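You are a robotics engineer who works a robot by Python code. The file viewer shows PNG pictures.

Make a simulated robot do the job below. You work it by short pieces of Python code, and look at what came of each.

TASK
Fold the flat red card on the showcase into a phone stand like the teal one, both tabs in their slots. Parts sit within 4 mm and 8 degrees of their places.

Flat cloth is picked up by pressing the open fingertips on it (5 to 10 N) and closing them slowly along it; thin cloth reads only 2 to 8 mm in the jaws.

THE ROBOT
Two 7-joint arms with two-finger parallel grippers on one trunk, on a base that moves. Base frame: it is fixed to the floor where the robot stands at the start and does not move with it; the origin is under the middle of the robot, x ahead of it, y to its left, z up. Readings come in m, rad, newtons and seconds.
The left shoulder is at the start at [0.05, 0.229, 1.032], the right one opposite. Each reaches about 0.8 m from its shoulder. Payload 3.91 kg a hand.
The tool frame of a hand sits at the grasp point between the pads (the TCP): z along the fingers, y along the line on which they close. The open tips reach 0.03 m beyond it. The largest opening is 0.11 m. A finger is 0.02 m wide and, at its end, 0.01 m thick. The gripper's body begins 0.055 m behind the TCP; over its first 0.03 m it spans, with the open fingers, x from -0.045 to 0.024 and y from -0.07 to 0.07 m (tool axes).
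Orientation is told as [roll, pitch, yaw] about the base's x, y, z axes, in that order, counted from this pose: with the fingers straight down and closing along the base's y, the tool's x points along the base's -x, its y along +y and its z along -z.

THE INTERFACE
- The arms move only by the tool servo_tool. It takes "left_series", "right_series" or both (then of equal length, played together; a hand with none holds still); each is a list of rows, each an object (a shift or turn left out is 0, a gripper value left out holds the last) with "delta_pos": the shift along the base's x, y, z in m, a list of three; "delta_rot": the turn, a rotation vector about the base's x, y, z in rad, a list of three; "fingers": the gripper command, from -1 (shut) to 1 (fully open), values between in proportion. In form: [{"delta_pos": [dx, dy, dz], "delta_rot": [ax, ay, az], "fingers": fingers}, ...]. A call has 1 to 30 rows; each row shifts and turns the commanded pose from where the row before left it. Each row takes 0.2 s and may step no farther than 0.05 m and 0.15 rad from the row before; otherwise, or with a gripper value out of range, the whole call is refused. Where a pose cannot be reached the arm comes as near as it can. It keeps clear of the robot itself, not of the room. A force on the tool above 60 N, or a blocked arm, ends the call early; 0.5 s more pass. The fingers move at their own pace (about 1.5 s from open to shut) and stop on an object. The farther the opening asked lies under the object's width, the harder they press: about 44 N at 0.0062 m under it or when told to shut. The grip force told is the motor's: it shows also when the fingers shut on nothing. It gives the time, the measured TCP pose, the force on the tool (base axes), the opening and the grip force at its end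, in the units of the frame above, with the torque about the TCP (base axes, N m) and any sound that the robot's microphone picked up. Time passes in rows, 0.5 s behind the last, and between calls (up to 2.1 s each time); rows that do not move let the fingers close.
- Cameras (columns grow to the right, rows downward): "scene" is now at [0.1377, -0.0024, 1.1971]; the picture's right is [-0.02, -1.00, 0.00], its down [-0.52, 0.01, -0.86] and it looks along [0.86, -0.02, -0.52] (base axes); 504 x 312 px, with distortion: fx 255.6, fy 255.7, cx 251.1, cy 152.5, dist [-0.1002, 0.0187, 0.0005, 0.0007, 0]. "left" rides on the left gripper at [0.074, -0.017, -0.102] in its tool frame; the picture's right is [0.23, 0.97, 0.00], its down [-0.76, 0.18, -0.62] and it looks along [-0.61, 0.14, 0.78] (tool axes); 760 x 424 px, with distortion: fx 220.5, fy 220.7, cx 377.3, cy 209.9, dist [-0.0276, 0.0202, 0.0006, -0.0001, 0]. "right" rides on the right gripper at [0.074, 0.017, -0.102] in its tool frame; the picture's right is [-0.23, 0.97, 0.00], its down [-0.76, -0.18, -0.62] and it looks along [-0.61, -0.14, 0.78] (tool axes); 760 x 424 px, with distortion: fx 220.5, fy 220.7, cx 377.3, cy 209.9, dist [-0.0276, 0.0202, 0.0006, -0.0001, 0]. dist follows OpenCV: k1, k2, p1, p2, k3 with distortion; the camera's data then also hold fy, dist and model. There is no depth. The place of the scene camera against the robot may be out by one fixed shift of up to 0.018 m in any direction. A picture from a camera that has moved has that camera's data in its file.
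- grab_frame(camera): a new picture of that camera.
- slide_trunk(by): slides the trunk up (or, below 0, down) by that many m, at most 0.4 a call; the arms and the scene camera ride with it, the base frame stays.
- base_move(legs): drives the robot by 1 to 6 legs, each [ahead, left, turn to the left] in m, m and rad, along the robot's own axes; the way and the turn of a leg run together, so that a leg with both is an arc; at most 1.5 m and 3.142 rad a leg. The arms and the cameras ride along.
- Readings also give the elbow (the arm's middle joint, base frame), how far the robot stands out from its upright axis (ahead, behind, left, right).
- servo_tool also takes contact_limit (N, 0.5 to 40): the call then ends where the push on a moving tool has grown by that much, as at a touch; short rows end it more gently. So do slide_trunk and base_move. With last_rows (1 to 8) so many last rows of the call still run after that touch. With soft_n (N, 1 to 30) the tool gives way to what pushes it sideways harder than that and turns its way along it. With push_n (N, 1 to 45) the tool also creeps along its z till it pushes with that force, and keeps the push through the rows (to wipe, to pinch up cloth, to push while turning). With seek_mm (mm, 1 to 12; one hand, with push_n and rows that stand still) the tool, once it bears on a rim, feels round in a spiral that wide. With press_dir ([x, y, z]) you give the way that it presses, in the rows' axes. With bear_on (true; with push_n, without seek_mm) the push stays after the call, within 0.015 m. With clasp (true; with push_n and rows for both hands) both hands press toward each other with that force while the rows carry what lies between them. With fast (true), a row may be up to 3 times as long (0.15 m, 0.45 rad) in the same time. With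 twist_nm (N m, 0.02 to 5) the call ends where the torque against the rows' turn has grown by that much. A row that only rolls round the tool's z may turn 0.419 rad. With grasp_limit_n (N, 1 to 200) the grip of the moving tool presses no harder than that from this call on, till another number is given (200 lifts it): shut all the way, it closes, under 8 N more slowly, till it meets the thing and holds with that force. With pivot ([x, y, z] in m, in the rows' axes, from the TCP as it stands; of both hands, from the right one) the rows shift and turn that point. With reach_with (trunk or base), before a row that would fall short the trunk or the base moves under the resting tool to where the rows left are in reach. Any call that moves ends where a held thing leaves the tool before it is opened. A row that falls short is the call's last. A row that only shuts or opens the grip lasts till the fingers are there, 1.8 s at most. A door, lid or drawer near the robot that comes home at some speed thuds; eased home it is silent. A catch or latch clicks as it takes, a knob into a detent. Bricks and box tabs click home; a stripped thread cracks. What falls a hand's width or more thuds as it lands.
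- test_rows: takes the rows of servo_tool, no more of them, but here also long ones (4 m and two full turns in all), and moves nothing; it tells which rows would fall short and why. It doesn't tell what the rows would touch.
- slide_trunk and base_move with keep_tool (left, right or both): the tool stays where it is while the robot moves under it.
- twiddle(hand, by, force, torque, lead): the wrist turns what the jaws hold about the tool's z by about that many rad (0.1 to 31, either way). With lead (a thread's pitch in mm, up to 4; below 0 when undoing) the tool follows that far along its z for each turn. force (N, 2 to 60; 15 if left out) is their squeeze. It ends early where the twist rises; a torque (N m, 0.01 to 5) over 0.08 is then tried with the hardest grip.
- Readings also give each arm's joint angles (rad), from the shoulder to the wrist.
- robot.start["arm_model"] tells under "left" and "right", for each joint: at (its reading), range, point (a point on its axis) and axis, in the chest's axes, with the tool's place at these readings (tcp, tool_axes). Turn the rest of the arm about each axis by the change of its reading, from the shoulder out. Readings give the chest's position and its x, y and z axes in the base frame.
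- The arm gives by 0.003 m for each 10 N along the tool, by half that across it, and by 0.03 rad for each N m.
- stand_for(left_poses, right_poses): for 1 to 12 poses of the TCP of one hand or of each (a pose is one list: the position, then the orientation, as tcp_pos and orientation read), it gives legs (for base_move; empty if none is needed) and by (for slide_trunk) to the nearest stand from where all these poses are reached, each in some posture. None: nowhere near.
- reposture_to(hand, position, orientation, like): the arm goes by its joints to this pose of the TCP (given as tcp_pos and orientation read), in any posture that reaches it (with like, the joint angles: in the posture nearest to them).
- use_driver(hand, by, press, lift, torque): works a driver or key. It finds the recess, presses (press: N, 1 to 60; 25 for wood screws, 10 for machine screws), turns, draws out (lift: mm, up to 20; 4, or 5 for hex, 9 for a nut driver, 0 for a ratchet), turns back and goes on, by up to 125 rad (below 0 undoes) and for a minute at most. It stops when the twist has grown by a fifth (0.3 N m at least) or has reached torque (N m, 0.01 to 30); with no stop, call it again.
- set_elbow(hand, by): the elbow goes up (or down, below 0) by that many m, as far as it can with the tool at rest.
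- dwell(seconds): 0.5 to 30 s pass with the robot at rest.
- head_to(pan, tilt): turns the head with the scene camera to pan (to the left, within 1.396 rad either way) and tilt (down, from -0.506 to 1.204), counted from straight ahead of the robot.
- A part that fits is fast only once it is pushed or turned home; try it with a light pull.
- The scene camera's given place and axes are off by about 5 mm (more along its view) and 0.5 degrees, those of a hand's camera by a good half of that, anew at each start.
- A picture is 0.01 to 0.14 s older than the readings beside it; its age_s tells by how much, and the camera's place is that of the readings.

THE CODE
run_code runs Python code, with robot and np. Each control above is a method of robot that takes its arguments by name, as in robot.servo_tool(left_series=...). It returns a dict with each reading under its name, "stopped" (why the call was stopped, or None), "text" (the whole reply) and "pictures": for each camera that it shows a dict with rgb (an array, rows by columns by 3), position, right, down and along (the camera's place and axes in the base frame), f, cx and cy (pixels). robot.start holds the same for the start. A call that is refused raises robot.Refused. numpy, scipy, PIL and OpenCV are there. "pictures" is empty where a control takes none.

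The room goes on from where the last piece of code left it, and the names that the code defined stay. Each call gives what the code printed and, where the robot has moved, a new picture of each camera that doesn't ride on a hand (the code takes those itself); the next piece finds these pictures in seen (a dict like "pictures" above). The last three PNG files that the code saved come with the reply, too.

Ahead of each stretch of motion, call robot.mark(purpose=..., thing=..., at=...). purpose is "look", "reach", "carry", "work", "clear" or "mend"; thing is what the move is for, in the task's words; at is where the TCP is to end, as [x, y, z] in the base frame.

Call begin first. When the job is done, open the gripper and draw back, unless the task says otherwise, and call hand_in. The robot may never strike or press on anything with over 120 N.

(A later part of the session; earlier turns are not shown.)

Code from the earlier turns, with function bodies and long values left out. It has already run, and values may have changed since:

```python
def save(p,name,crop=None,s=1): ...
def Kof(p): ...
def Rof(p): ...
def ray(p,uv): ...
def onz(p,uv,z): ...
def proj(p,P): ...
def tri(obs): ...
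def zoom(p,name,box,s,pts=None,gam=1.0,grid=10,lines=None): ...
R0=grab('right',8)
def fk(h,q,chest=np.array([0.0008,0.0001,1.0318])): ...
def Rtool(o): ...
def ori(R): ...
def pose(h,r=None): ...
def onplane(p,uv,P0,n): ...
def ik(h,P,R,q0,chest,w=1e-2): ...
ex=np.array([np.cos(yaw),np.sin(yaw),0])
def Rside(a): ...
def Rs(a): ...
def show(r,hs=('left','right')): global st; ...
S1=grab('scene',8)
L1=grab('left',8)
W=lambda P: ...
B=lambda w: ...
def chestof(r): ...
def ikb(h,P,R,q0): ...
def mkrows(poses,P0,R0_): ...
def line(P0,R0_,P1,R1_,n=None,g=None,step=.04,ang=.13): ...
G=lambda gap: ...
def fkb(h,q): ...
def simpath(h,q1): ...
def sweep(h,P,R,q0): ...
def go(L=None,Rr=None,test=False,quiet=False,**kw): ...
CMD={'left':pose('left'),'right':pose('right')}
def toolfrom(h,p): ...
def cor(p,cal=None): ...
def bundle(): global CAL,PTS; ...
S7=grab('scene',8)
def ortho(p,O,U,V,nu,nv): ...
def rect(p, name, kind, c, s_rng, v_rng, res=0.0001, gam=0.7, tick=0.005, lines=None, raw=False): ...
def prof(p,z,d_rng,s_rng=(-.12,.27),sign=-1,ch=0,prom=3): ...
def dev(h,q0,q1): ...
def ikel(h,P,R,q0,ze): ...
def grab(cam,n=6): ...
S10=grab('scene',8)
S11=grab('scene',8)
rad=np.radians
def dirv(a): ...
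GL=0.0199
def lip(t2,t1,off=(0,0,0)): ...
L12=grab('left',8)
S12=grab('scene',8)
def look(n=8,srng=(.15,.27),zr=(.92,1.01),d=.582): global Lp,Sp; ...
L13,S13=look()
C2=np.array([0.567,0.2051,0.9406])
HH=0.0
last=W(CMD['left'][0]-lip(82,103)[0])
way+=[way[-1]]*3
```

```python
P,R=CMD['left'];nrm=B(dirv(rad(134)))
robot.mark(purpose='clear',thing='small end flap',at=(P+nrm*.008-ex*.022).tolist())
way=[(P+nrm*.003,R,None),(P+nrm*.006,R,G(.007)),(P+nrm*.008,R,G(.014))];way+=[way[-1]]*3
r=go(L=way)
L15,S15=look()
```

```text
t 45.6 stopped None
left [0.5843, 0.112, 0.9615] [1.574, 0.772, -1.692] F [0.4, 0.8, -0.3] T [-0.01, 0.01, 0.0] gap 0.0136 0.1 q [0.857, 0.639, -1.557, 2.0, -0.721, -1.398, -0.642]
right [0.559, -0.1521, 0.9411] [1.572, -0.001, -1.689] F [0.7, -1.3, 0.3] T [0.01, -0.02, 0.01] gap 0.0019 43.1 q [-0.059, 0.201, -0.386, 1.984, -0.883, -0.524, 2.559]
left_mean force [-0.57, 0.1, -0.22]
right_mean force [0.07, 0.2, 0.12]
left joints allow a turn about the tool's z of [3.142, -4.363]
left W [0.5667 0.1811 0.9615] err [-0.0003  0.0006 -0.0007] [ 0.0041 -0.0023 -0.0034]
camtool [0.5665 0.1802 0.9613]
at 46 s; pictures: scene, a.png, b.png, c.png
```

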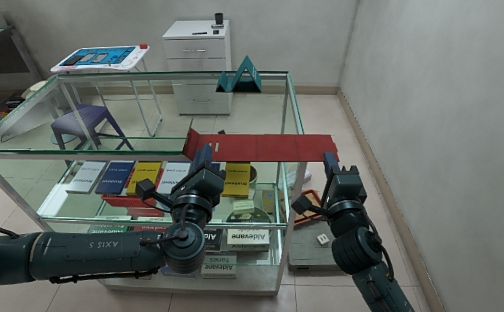

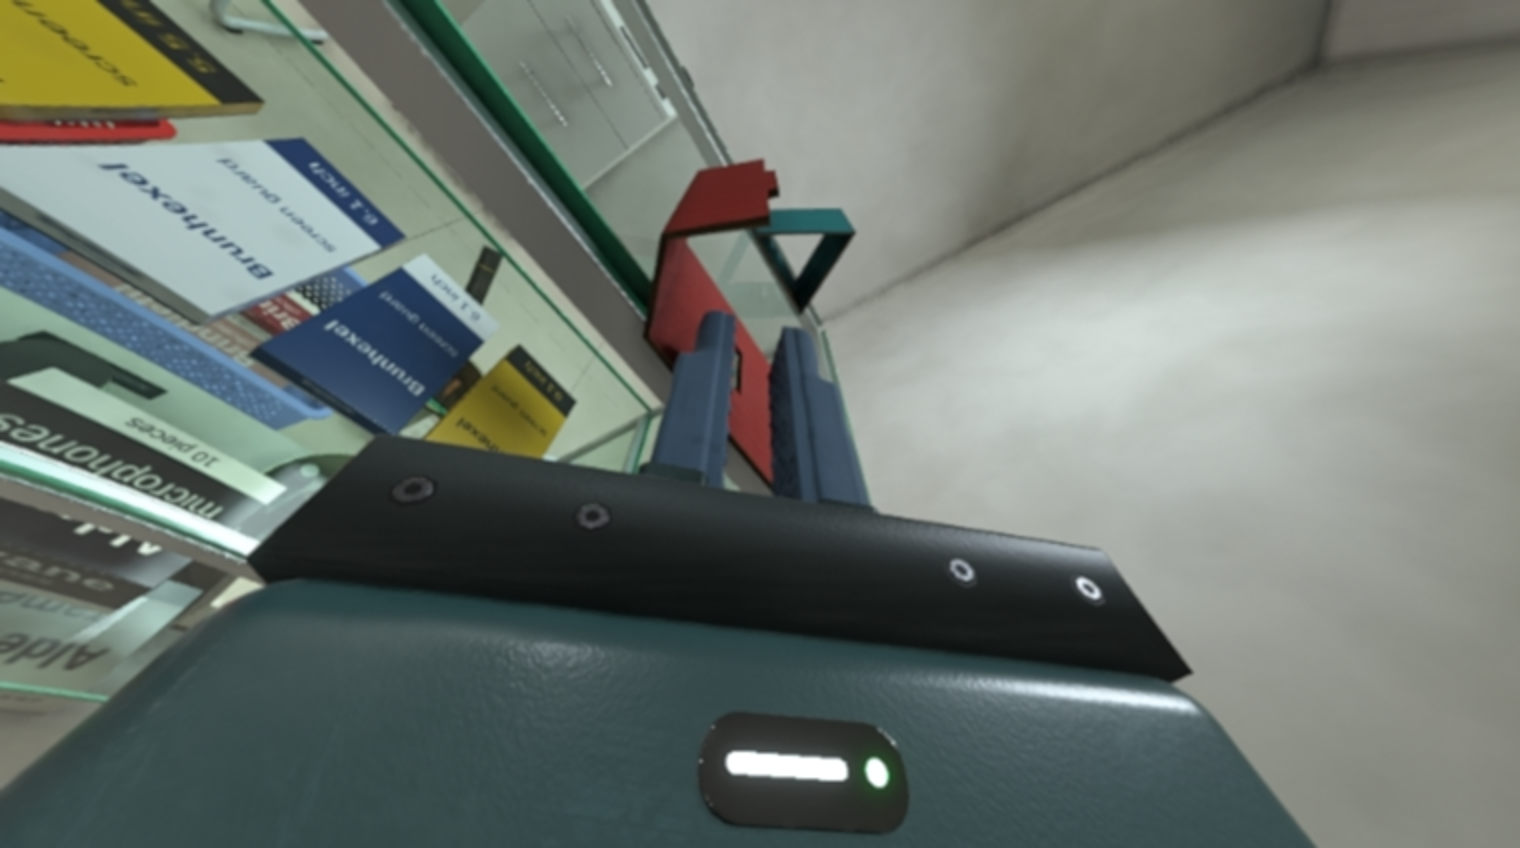

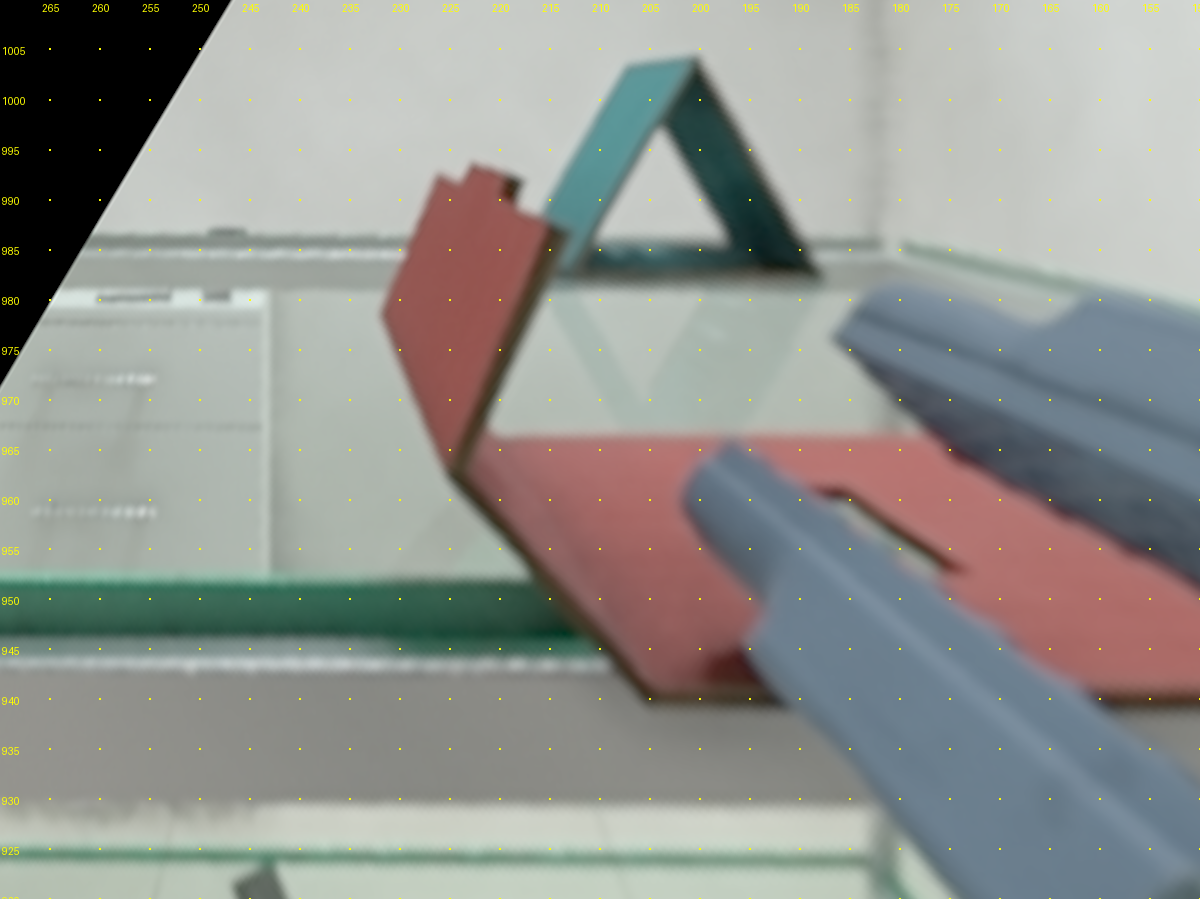

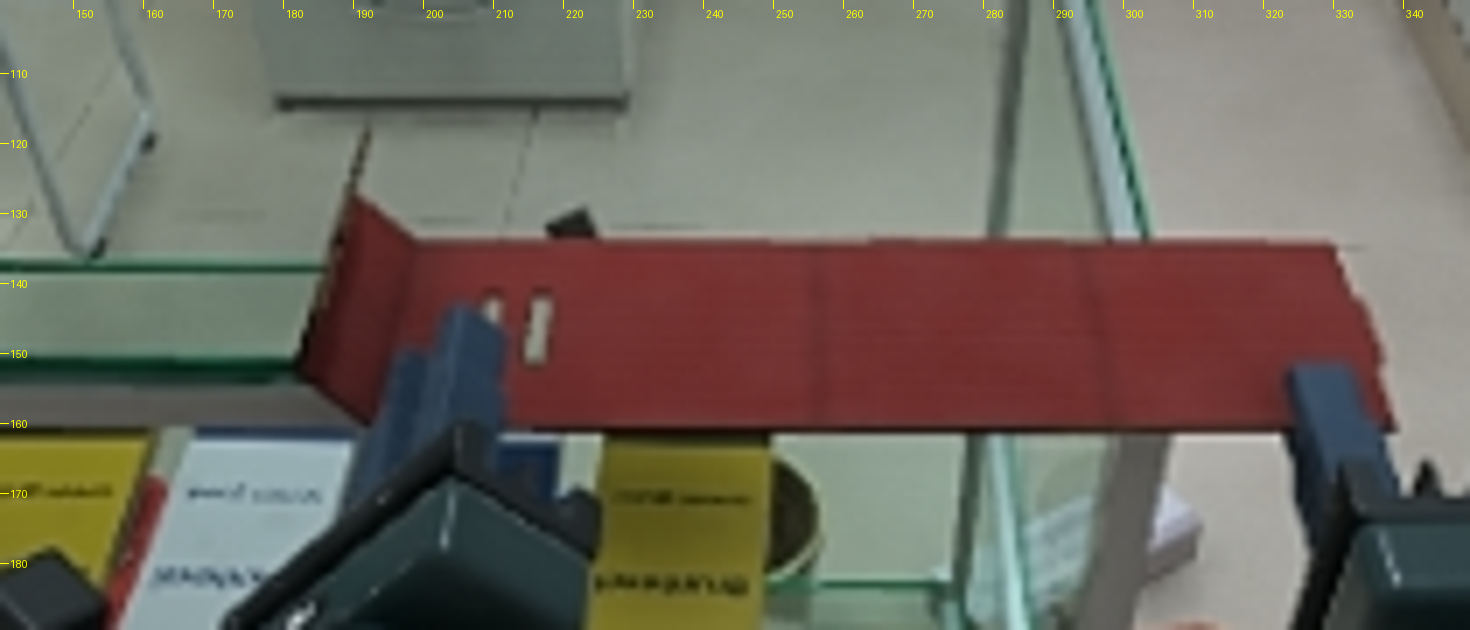

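```python
C2=np.array([0.571,0.2053,0.9400]);DD=0.018;LAM=60
def push(t2,t1,gap,off=(0,0,0)):
    th=rad(t2+t1);a=th-np.pi+rad(LAM)
    E2=C2+.03*dirv(rad(t2))+DD*dirv(th)+.0011*dirv(th-np.pi/2)
    return B(E2+.010*dirv(a)-gap/2*dirv(a+np.pi/2)+off),Rside(a),G(gap)
P,R=CMD['left'];Pe,Re,g=push(49,65.5,.033,(0,.004,0));print(W(P),W(Pe))
robot.mark(purpose='reach',thing='lip of the red card (from outside)',at=Pe.tolist())
w0=W(P);w1=W(Pe);way=[]
for dd,t in [(.558,0.03),(.549,.1),(.545,.25),(.544,.45),(.544,.65),(.544,.83),(.545,.95),(.548,1),(.556,1),(.565,1),(.571,1)]:
    w=w0+(w1-w0)*t;w[0]=dd;way.append((B(w),Rside(rad(44+(-5.5-44)*t)),g if t>.4 else None))
r=go(L=way,quiet=True)
L16,S16=look()
```

```text
[0.567  0.1805 0.9622] [0.571  0.2309 0.9621]
Traceback (most recent call last):
  File "code34", line 12, in <module>
    r=go(L=way,quiet=True)
  File "code17", line 7, in go
    r=robot.servo_tool(**a,**kw)
Refused: row 4 steps farther than a row can; nothing moved
at 46 s; pictures: scene
```

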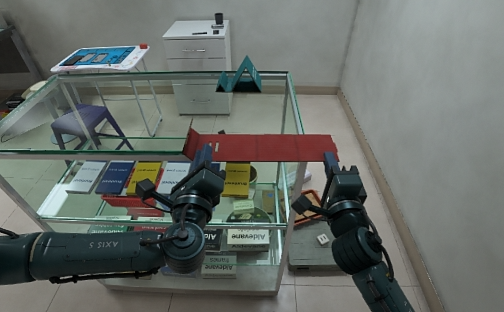

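```python
way=[]
for dd,t in [(.558,0.02),(.549,.08),(.545,.2),(.544,.36),(.544,.52),(.544,.68),(.544,.83),(.545,.95),(.548,1),(.556,1),(.565,1),(.571,1)]:
    w=w0+(w1-w0)*t;w[0]=dd;way.append((B(w),Rside(rad(44+(-5.5-44)*t)),g if t>.4 else None))
r=go(L=way,quiet=True)
L16,S16=look()
```

```text
t 48.5 stopped None
left [0.5922, 0.162, 0.9615] [1.573, -0.095, -1.692] F [0.5, -0.3, 0.4] T [-0.01, -0.03, -0.01] gap 0.0326 0.1 q [0.702, 0.785, -1.368, 2.046, -0.771, -1.236, 0.208]
left joints allow a turn about the tool's z of [3.84, -3.84]
left W [0.5685 0.2317 0.9615] err [-0.0025  0.0008 -0.0006] [ 0.001  -0.0022 -0.001 ]
camtool [0.568  0.2297 0.962 ]
at 49 s; pictures: scene, a.png, b.png, c.png
```

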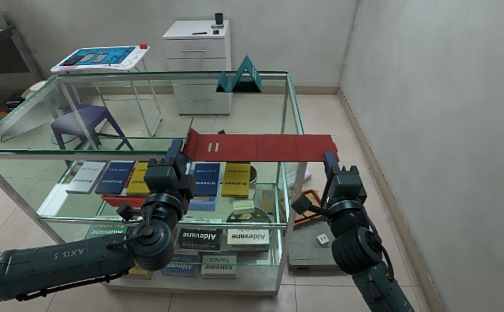

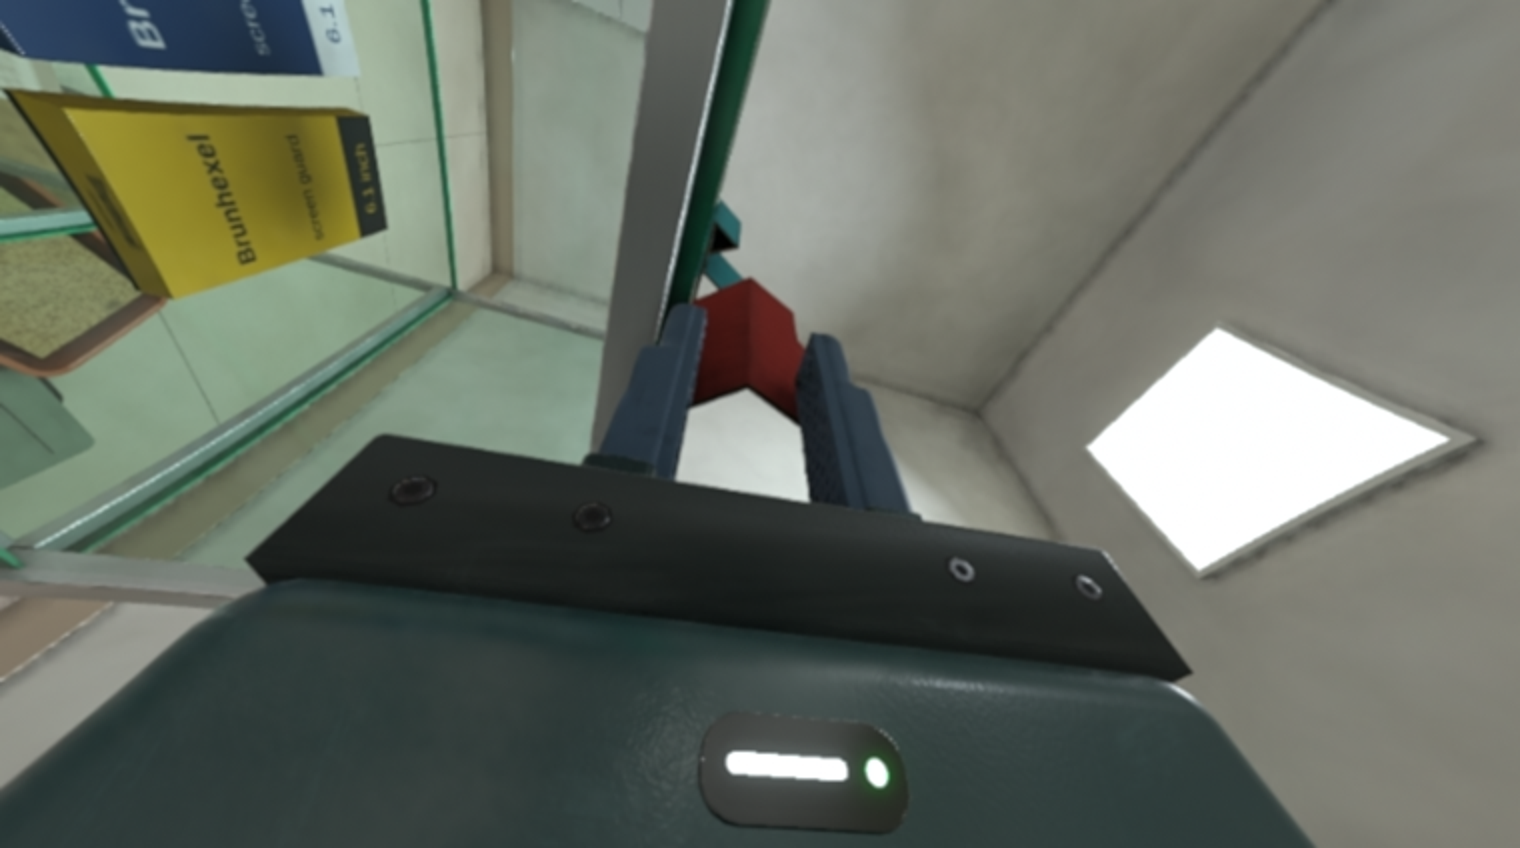

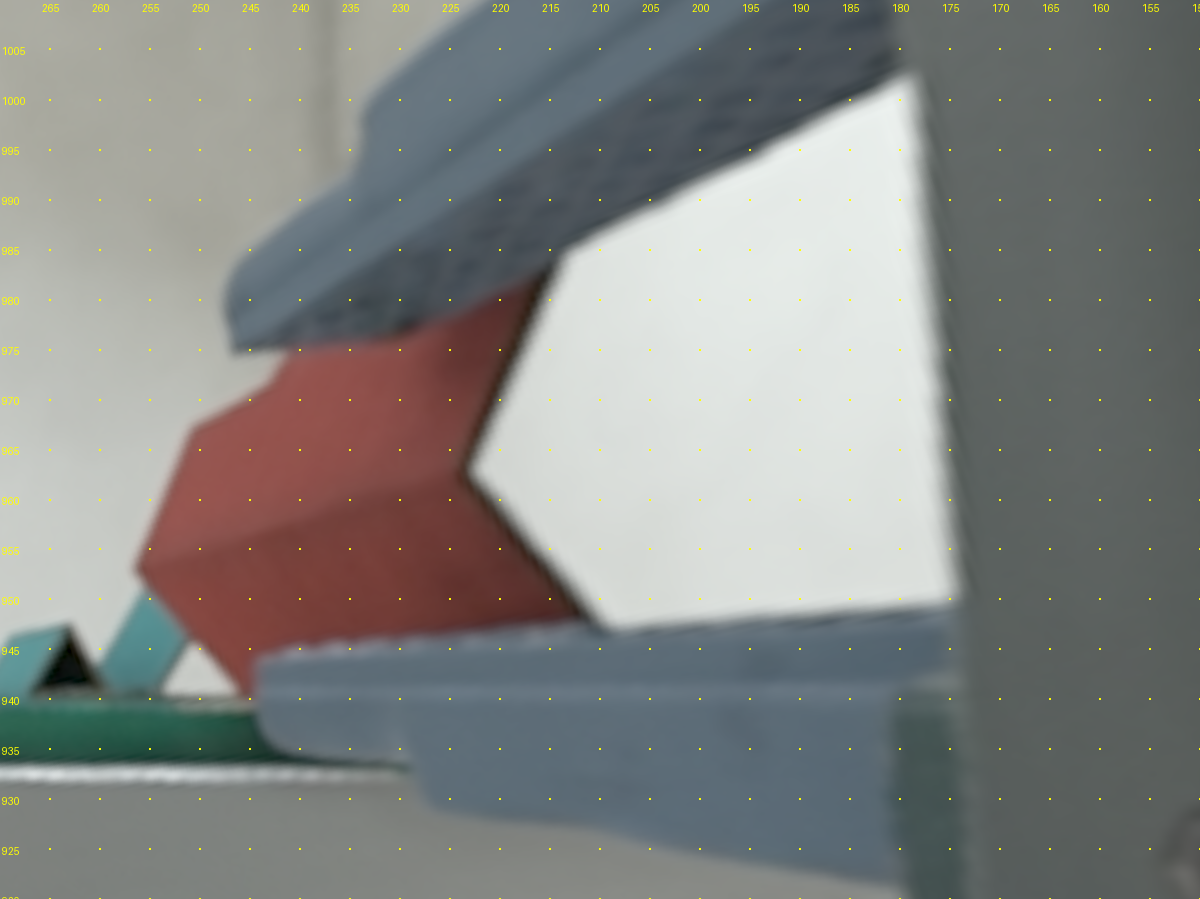

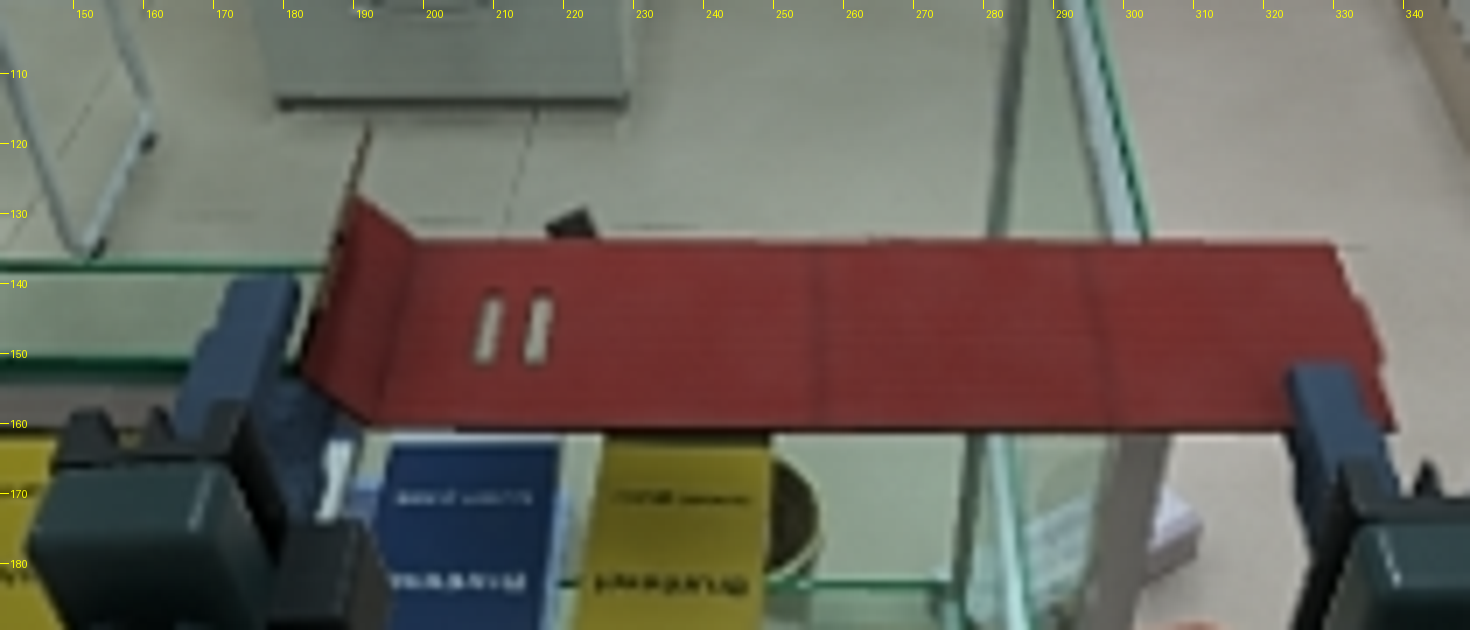

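```python
robot.mark(purpose='work',thing='lip: small tab into its slot',at=push(120,120,.018)[0].tolist())
seq=[(49,65.5,33),(53,69.5,33),(57,73.5,33),(61,77.5,29.5),(65,81.5,29.5),(69,85.5,29.5),(73,89.5,26),(76,94,26),(79,99,26),(81,104,26),(83,109,22.5),(85,114,22.5),(88,118,22.5),(93,120,22.5),(98,120,22.5),(102,120,22.5)]
way=[push(a,b,c/1000) for a,b,c in seq];way+=[way[-1]]*3
r=go(L=way,contact_limit=12)
L17,S17=look(srng=(.135,.245),zr=(.92,1.0))
```

```text
t 52.5 stopped None
left [0.5895, 0.1233, 0.9721] [-1.604, 1.357, 1.417] F [-0.4, -0.2, 3.8] T [-0.03, -0.06, 0.01] gap 0.0231 0.1 q [1.105, 0.665, -1.808, 2.028, -0.611, -1.492, -1.504]
right [0.5589, -0.1523, 0.9413] [1.575, -0.001, -1.692] F [-0.6, -0.1, -0.3] T [-0.02, -0.08, -0.11] gap 0.0019 43.6 q [-0.059, 0.195, -0.384, 1.984, -0.89, -0.522, 2.56]
left_mean force [-0.08, -0.13, 3.47]
right_mean force [-0.08, -0.7, -0.05]
left joints allow a turn about the tool's z of [2.094, -5.585]
left W [0.5705 0.193  0.9721] err [-0.0005 -0.0009  0.0019] [ 0.0042 -0.007  -0.0013]
camtool [0.5678 0.1941 0.9707]
at 53 s; pictures: scene, a.png, b.png, c.png
```

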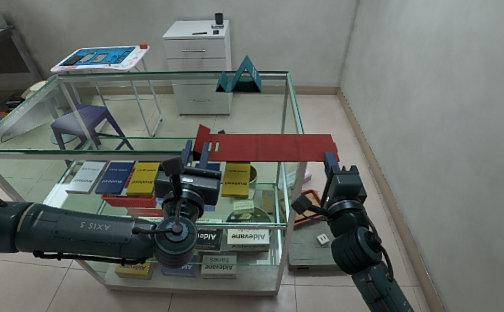

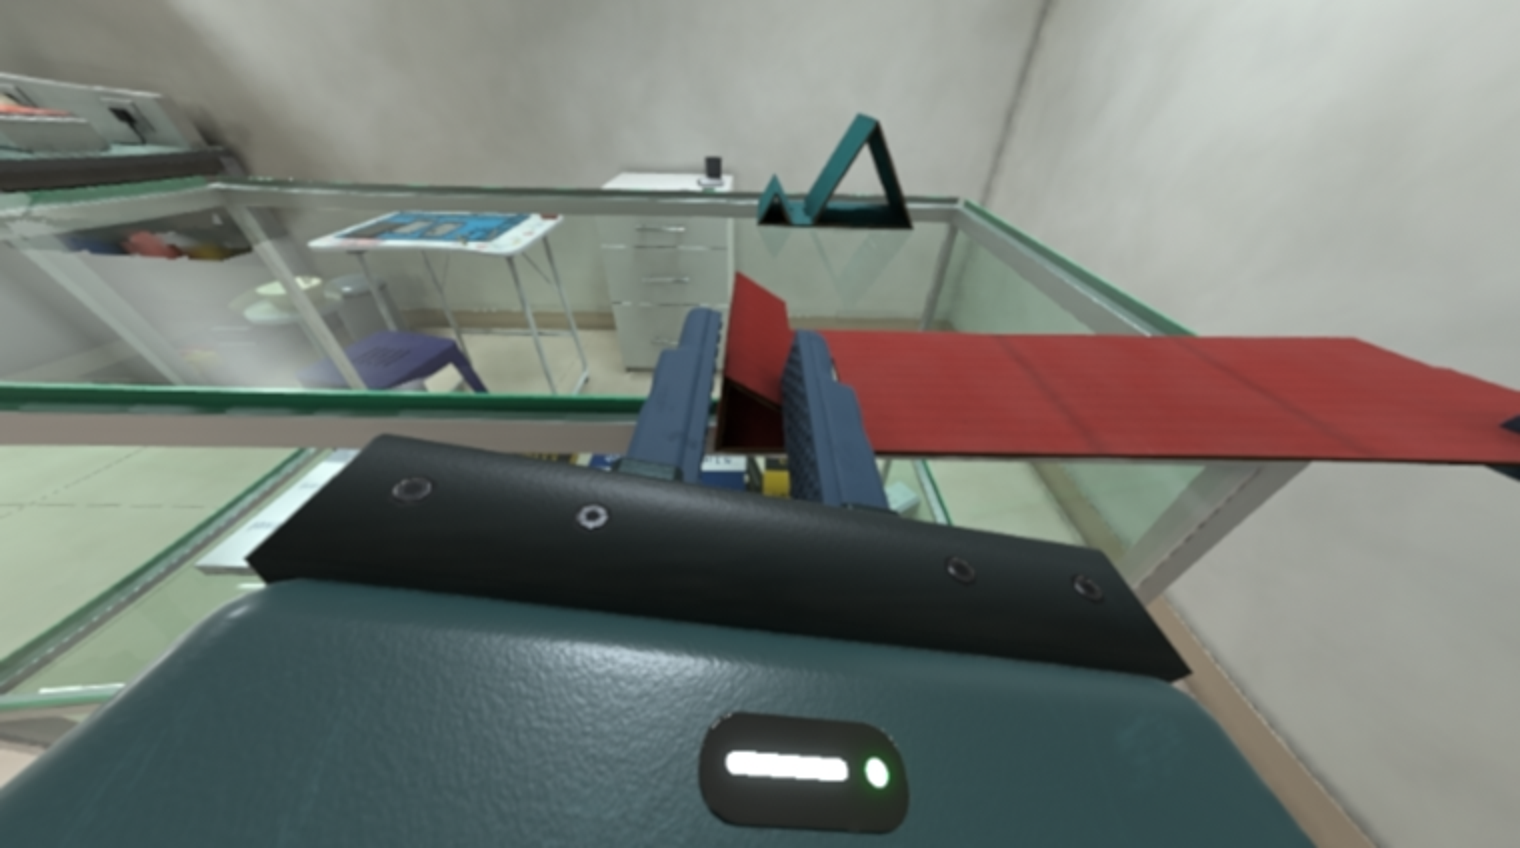

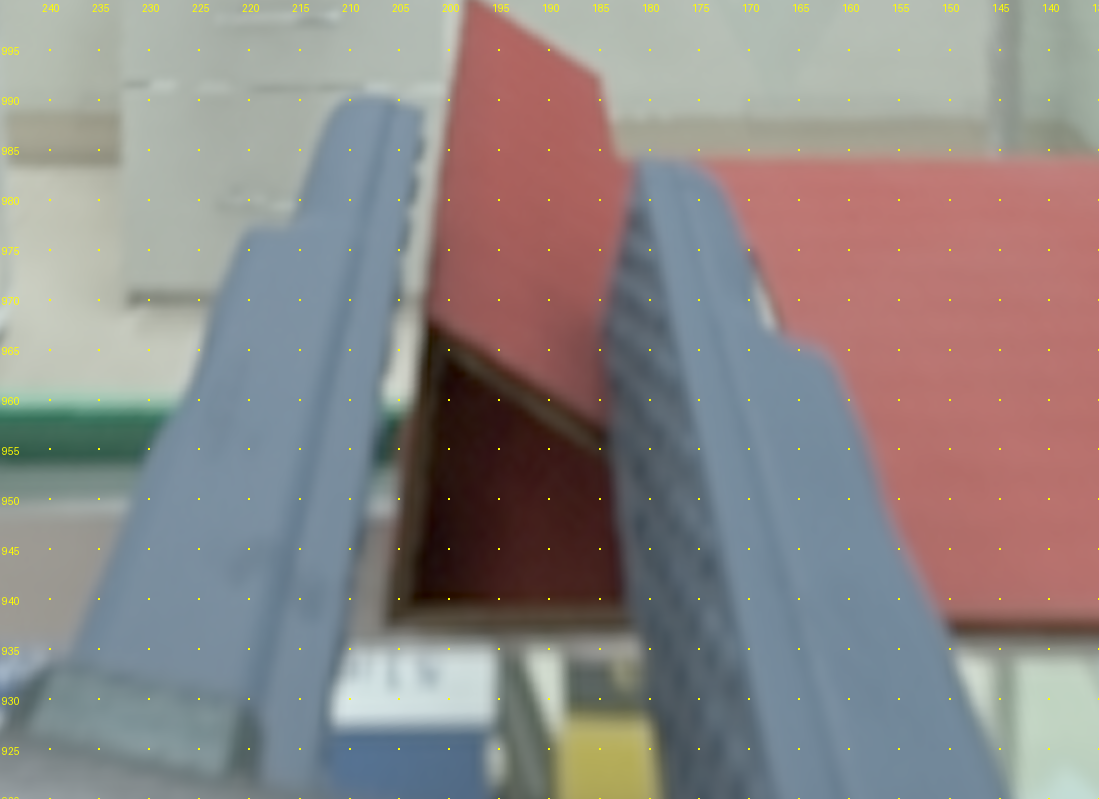

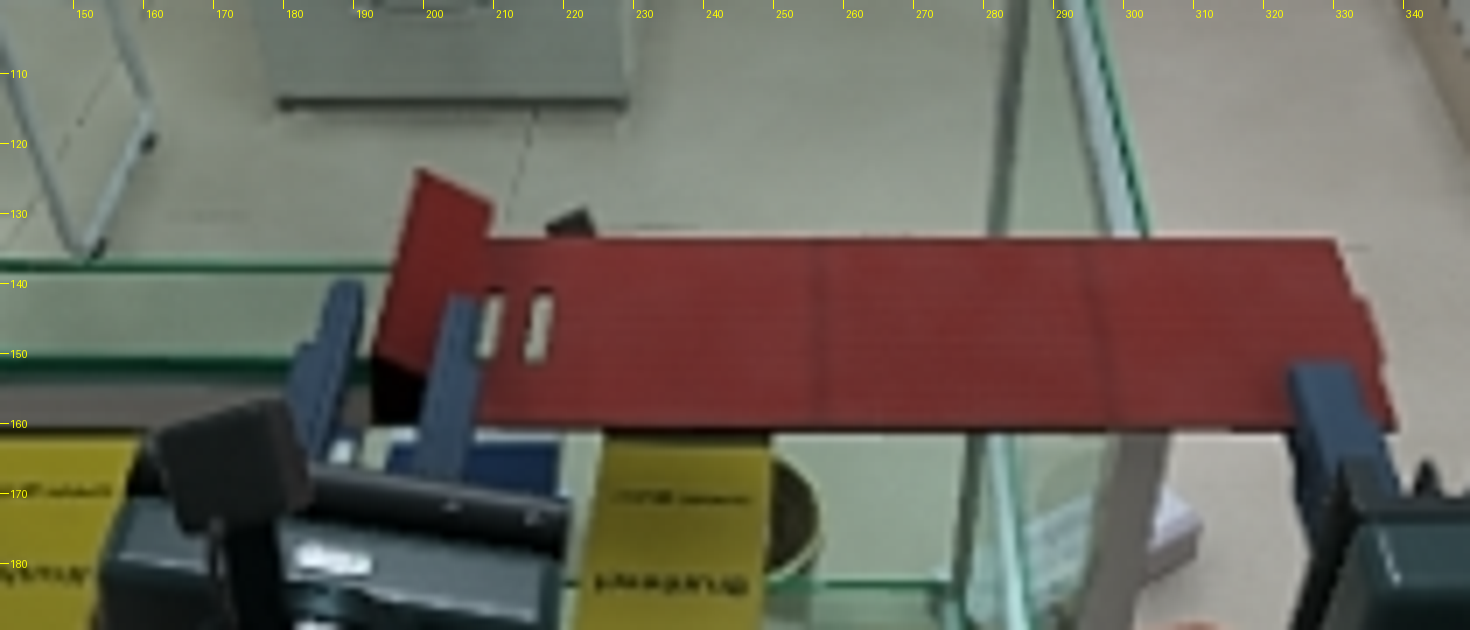

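```python
rect(L15,'a.png','top',.9412,(.13,.23),(.57,.68),res=1.2e-4,tick=.005);
rect(L17,'b.png','top',.9392,(-.12,.23),(.57,.68),res=2.3e-4,tick=.01);
print(prof(L17,.9392,(.59,.66),s_rng=(-.1,.14),prom=2))
for p in (S7,S10,S11,S13,S15,S16): print(prof(p,.9408,(.648,.665),s_rng=(-.05,.245)),prof(p,.9408,(.615,.638),s_rng=(.14,.19),sign=1,ch=1,prom=20))
for p in (S1,L1,R0): print(prof(p,.9408,(.68,.70),s_rng=(-.05,.245)),prof(p,.9408,(.712,.728),s_rng=(.14,.19),sign=1,ch=1,prom=20))
```

```text
[(68.1, 7.3), (-23.3, 7.1)]
[(233.5, 6.0), (203.6, 7.3), (66.8, 7.8), (-22.7, 7.2)] [(172.6, 5.2), (156.6, 5.5)]
[(233.8, 6.0), (203.7, 7.6), (67.0, 7.1), (-22.5, 8.5)] [(172.7, 5.1), (156.8, 5.5)]
[(233.9, 6.0), (204.0, 7.6), (67.4, 8.5), (-22.2, 6.8)] [(172.9, 5.1), (157.0, 5.6)]
[(218.5, 4.3), (179.4, 14.3), (67.0, 8.5), (-22.6, 7.0)] [(173.1, 5.0), (157.2, 5.8)]
[(226.8, 11.6), (204.8, 5.3), (67.3, 8.4), (-22.2, 7.0)] [(172.7, 5.4), (157.0, 5.6)]
[(226.7, 11.8), (204.6, 5.5), (67.2, 7.2), (-22.4, 7.7)] [(172.8, 5.2), (156.9, 5.6)]
[(235.2, 7.9), (206.3, 6.7), (158.3, 8.8), (68.8, 7.6), (-19.9, 6.5)] [(175.0, 5.5), (158.8, 5.7)]
[(235.6, 9.1), (207.2, 7.5), (112.5, 32.2), (69.7, 6.2), (33.4, 19.9), (8.1, 84.3)] []
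[(206.5, 6.0), (194.3, 6.5), (182.2, 4.8), (173.4, 3.3), (112.5, 29.9), (68.0, 8.7), (-20.6, 7.3)] [(173.1, 5.8), (157.3, 6.1)]
at 53 s; pictures: a.png, b.png
```

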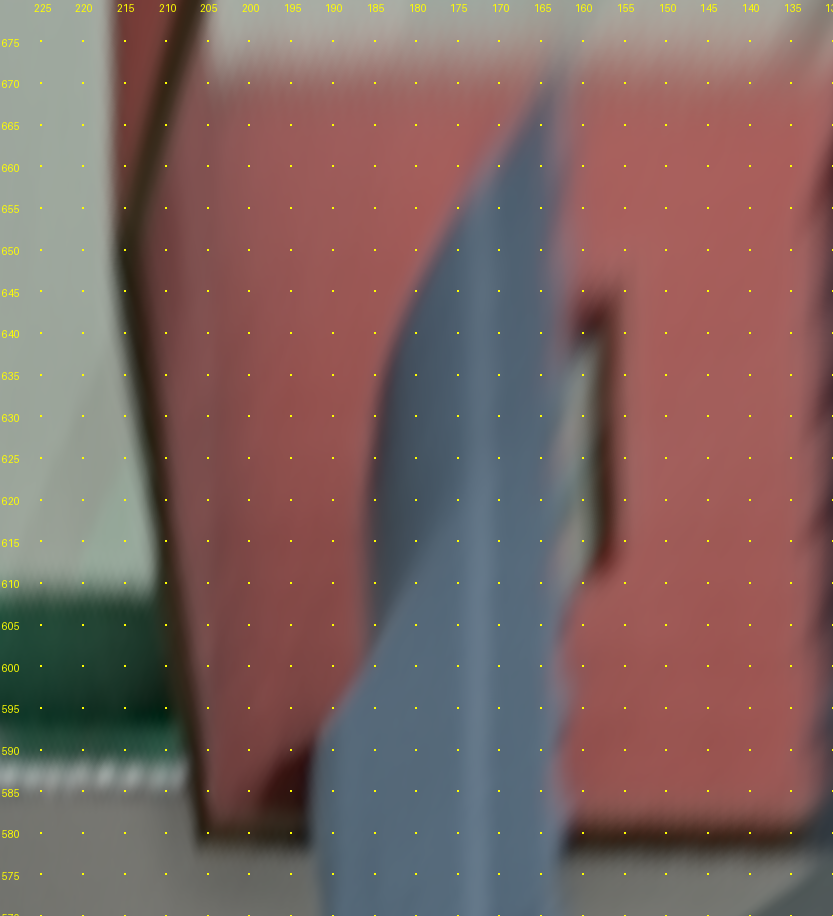

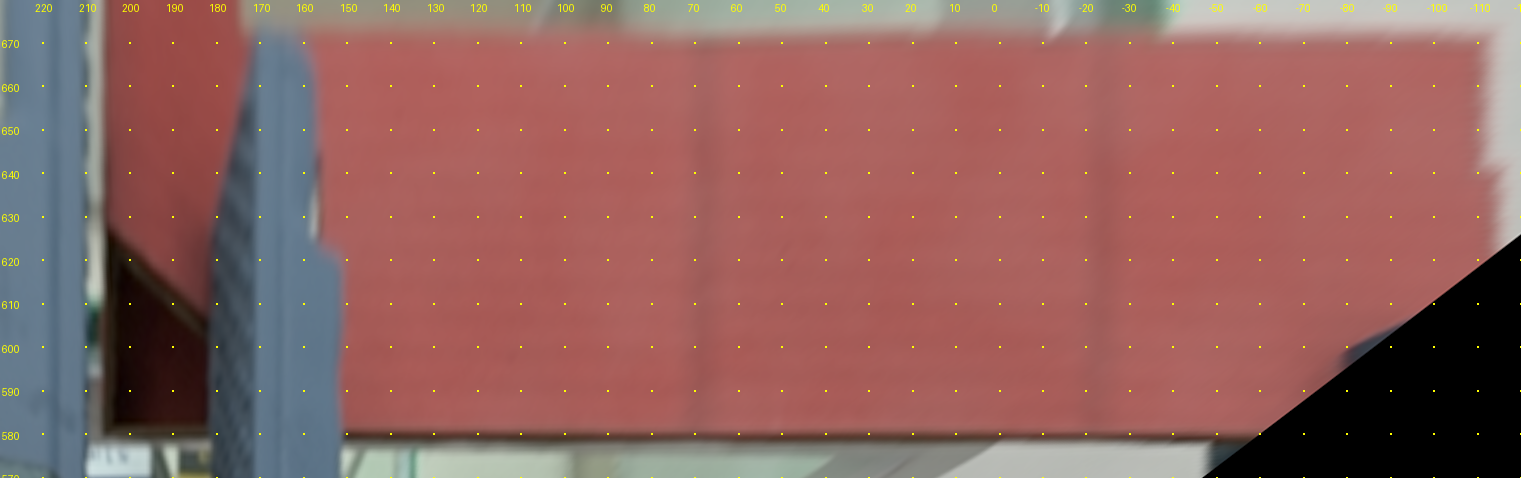

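```python
way=[push(a,b,c/1000,(0,-.0004*t,-.0026*t)) for a,b,c,t in [(106,120,22.5,.35),(109,120,19.5,.7),(112,120,19.5,1)]];way+=[way[-1]]*3
r=go(L=way,contact_limit=8)
L18,S18=look(srng=(.135,.245),zr=(.92,1.0))
zoom(S18,'c.png',(180,118,235,168),16,gam=.6)
```

```text
t 53.9 stopped None
left [0.5885, 0.1184, 0.9668] [-1.573, 1.186, 1.443] F [-1.2, -0.1, 3.5] T [-0.03, -0.08, 0.01] gap 0.0201 1.1 q [1.129, 0.634, -1.845, 2.011, -0.593, -1.511, -1.658]
right [0.5588, -0.1522, 0.9413] [1.575, -0.001, -1.692] F [-0.1, -0.2, 0.1] T [-0.03, -0.05, -0.15] gap 0.0019 44.1 q [-0.059, 0.195, -0.386, 1.984, -0.888, -0.524, 2.56]
left_mean force [-1.6, -0.11, 3.86]
right_mean force [0.56, 0.39, 0.09]
left joints allow a turn about the tool's z of [1.92, -5.76]
left W [0.5701 0.188  0.9668] err [-0.0009  0.001   0.0022] [ 0.0008 -0.0008 -0.0058]
camtool [0.5683 0.1867 0.9646]
at 54 s; pictures: scene, a.png, b.png, c.png
```

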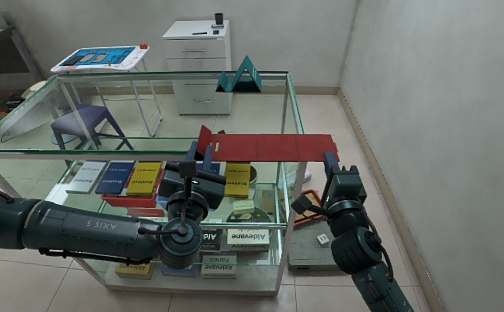

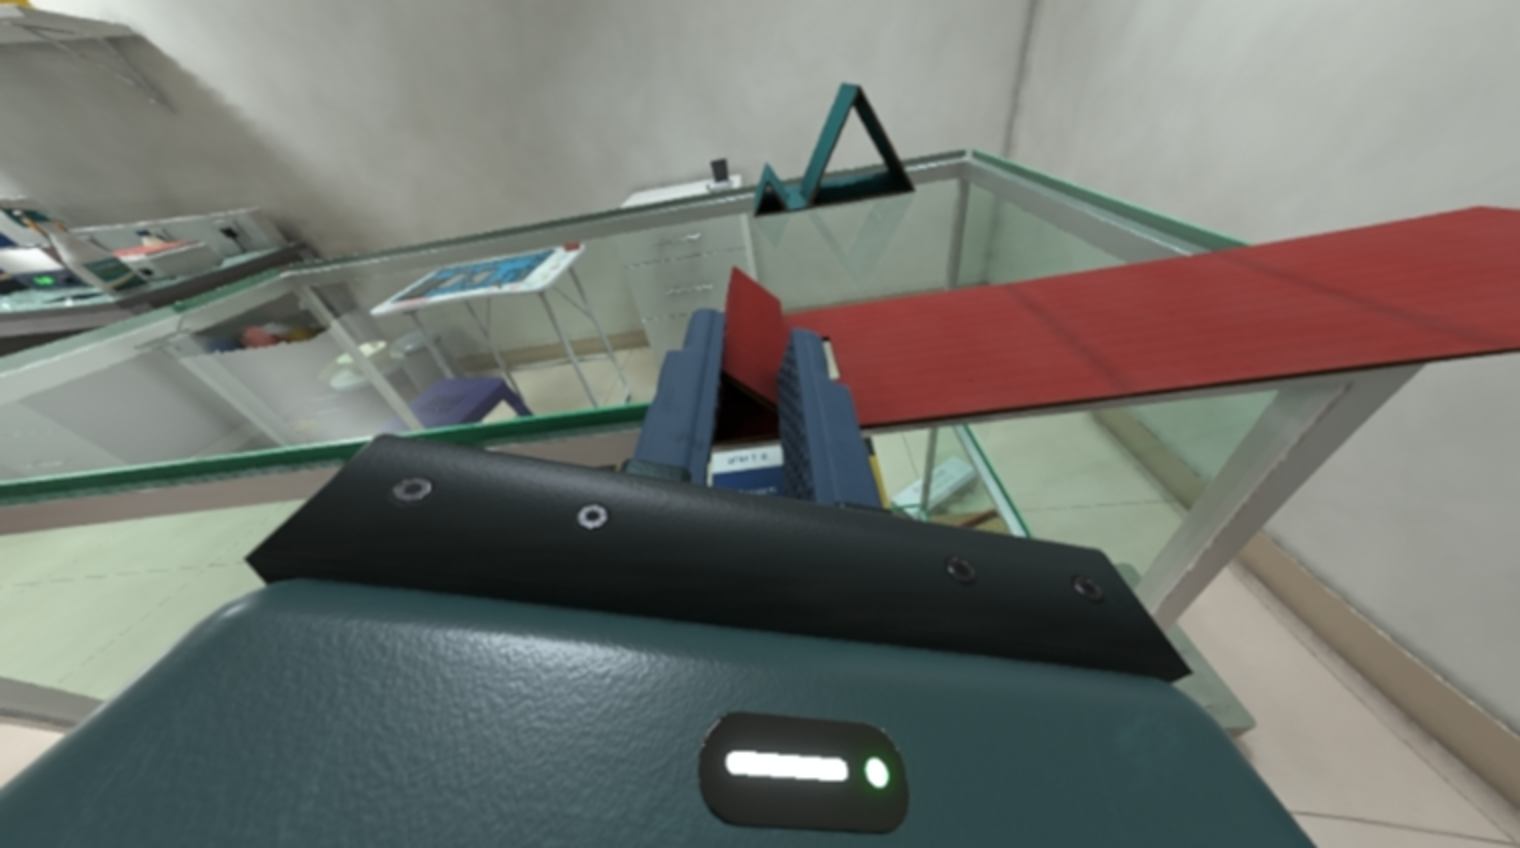

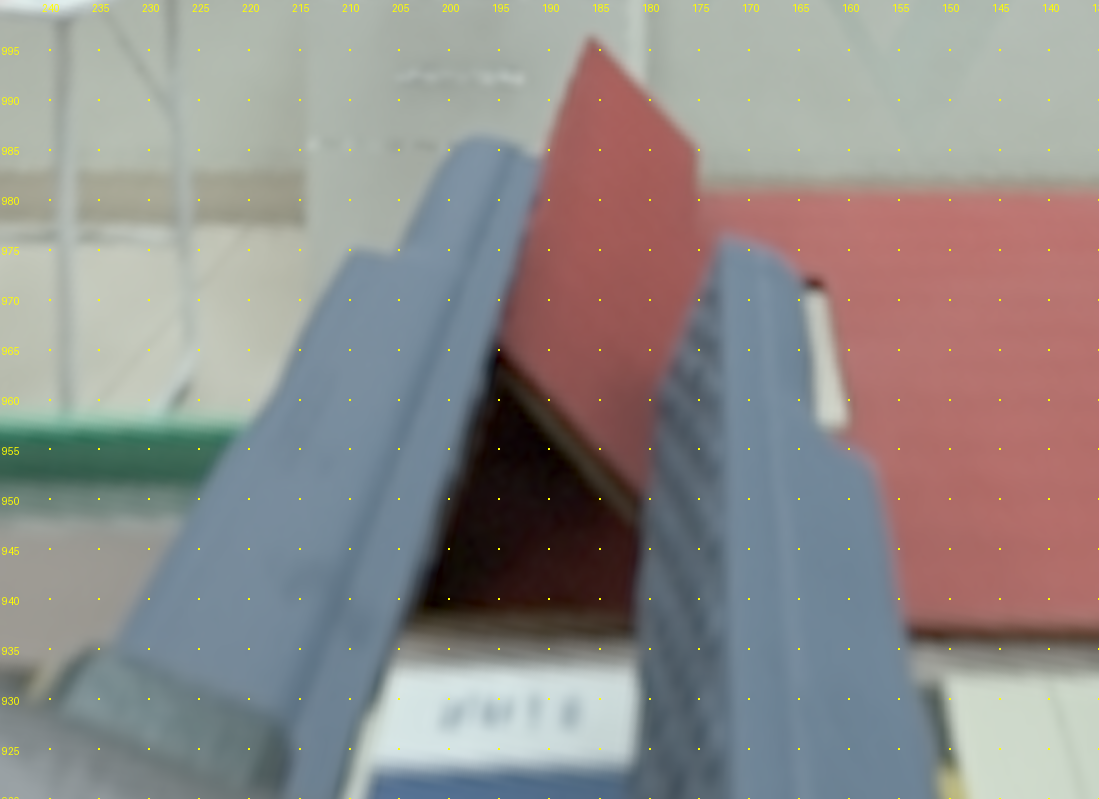

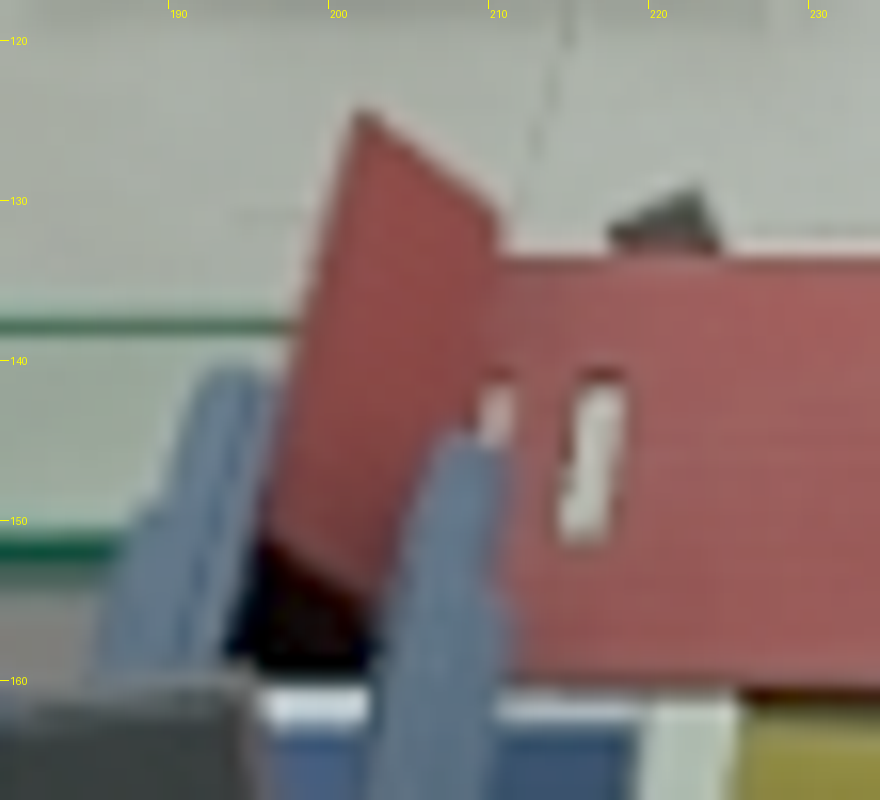

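```python
rect(L18,'a.png','front',.6705,(.12,.23),(.92,.99),gam=.6);
rect(L18,'b.png','top',.9385,(.0,.22),(.57,.68),res=1.6e-4,tick=.01);
rect(L18,'c.png','front',.582,(-.08,.22),(.92,.96),res=2e-4,tick=.01,gam=.6);
```

```text
at 54 s; pictures: a.png, b.png, c.png
```

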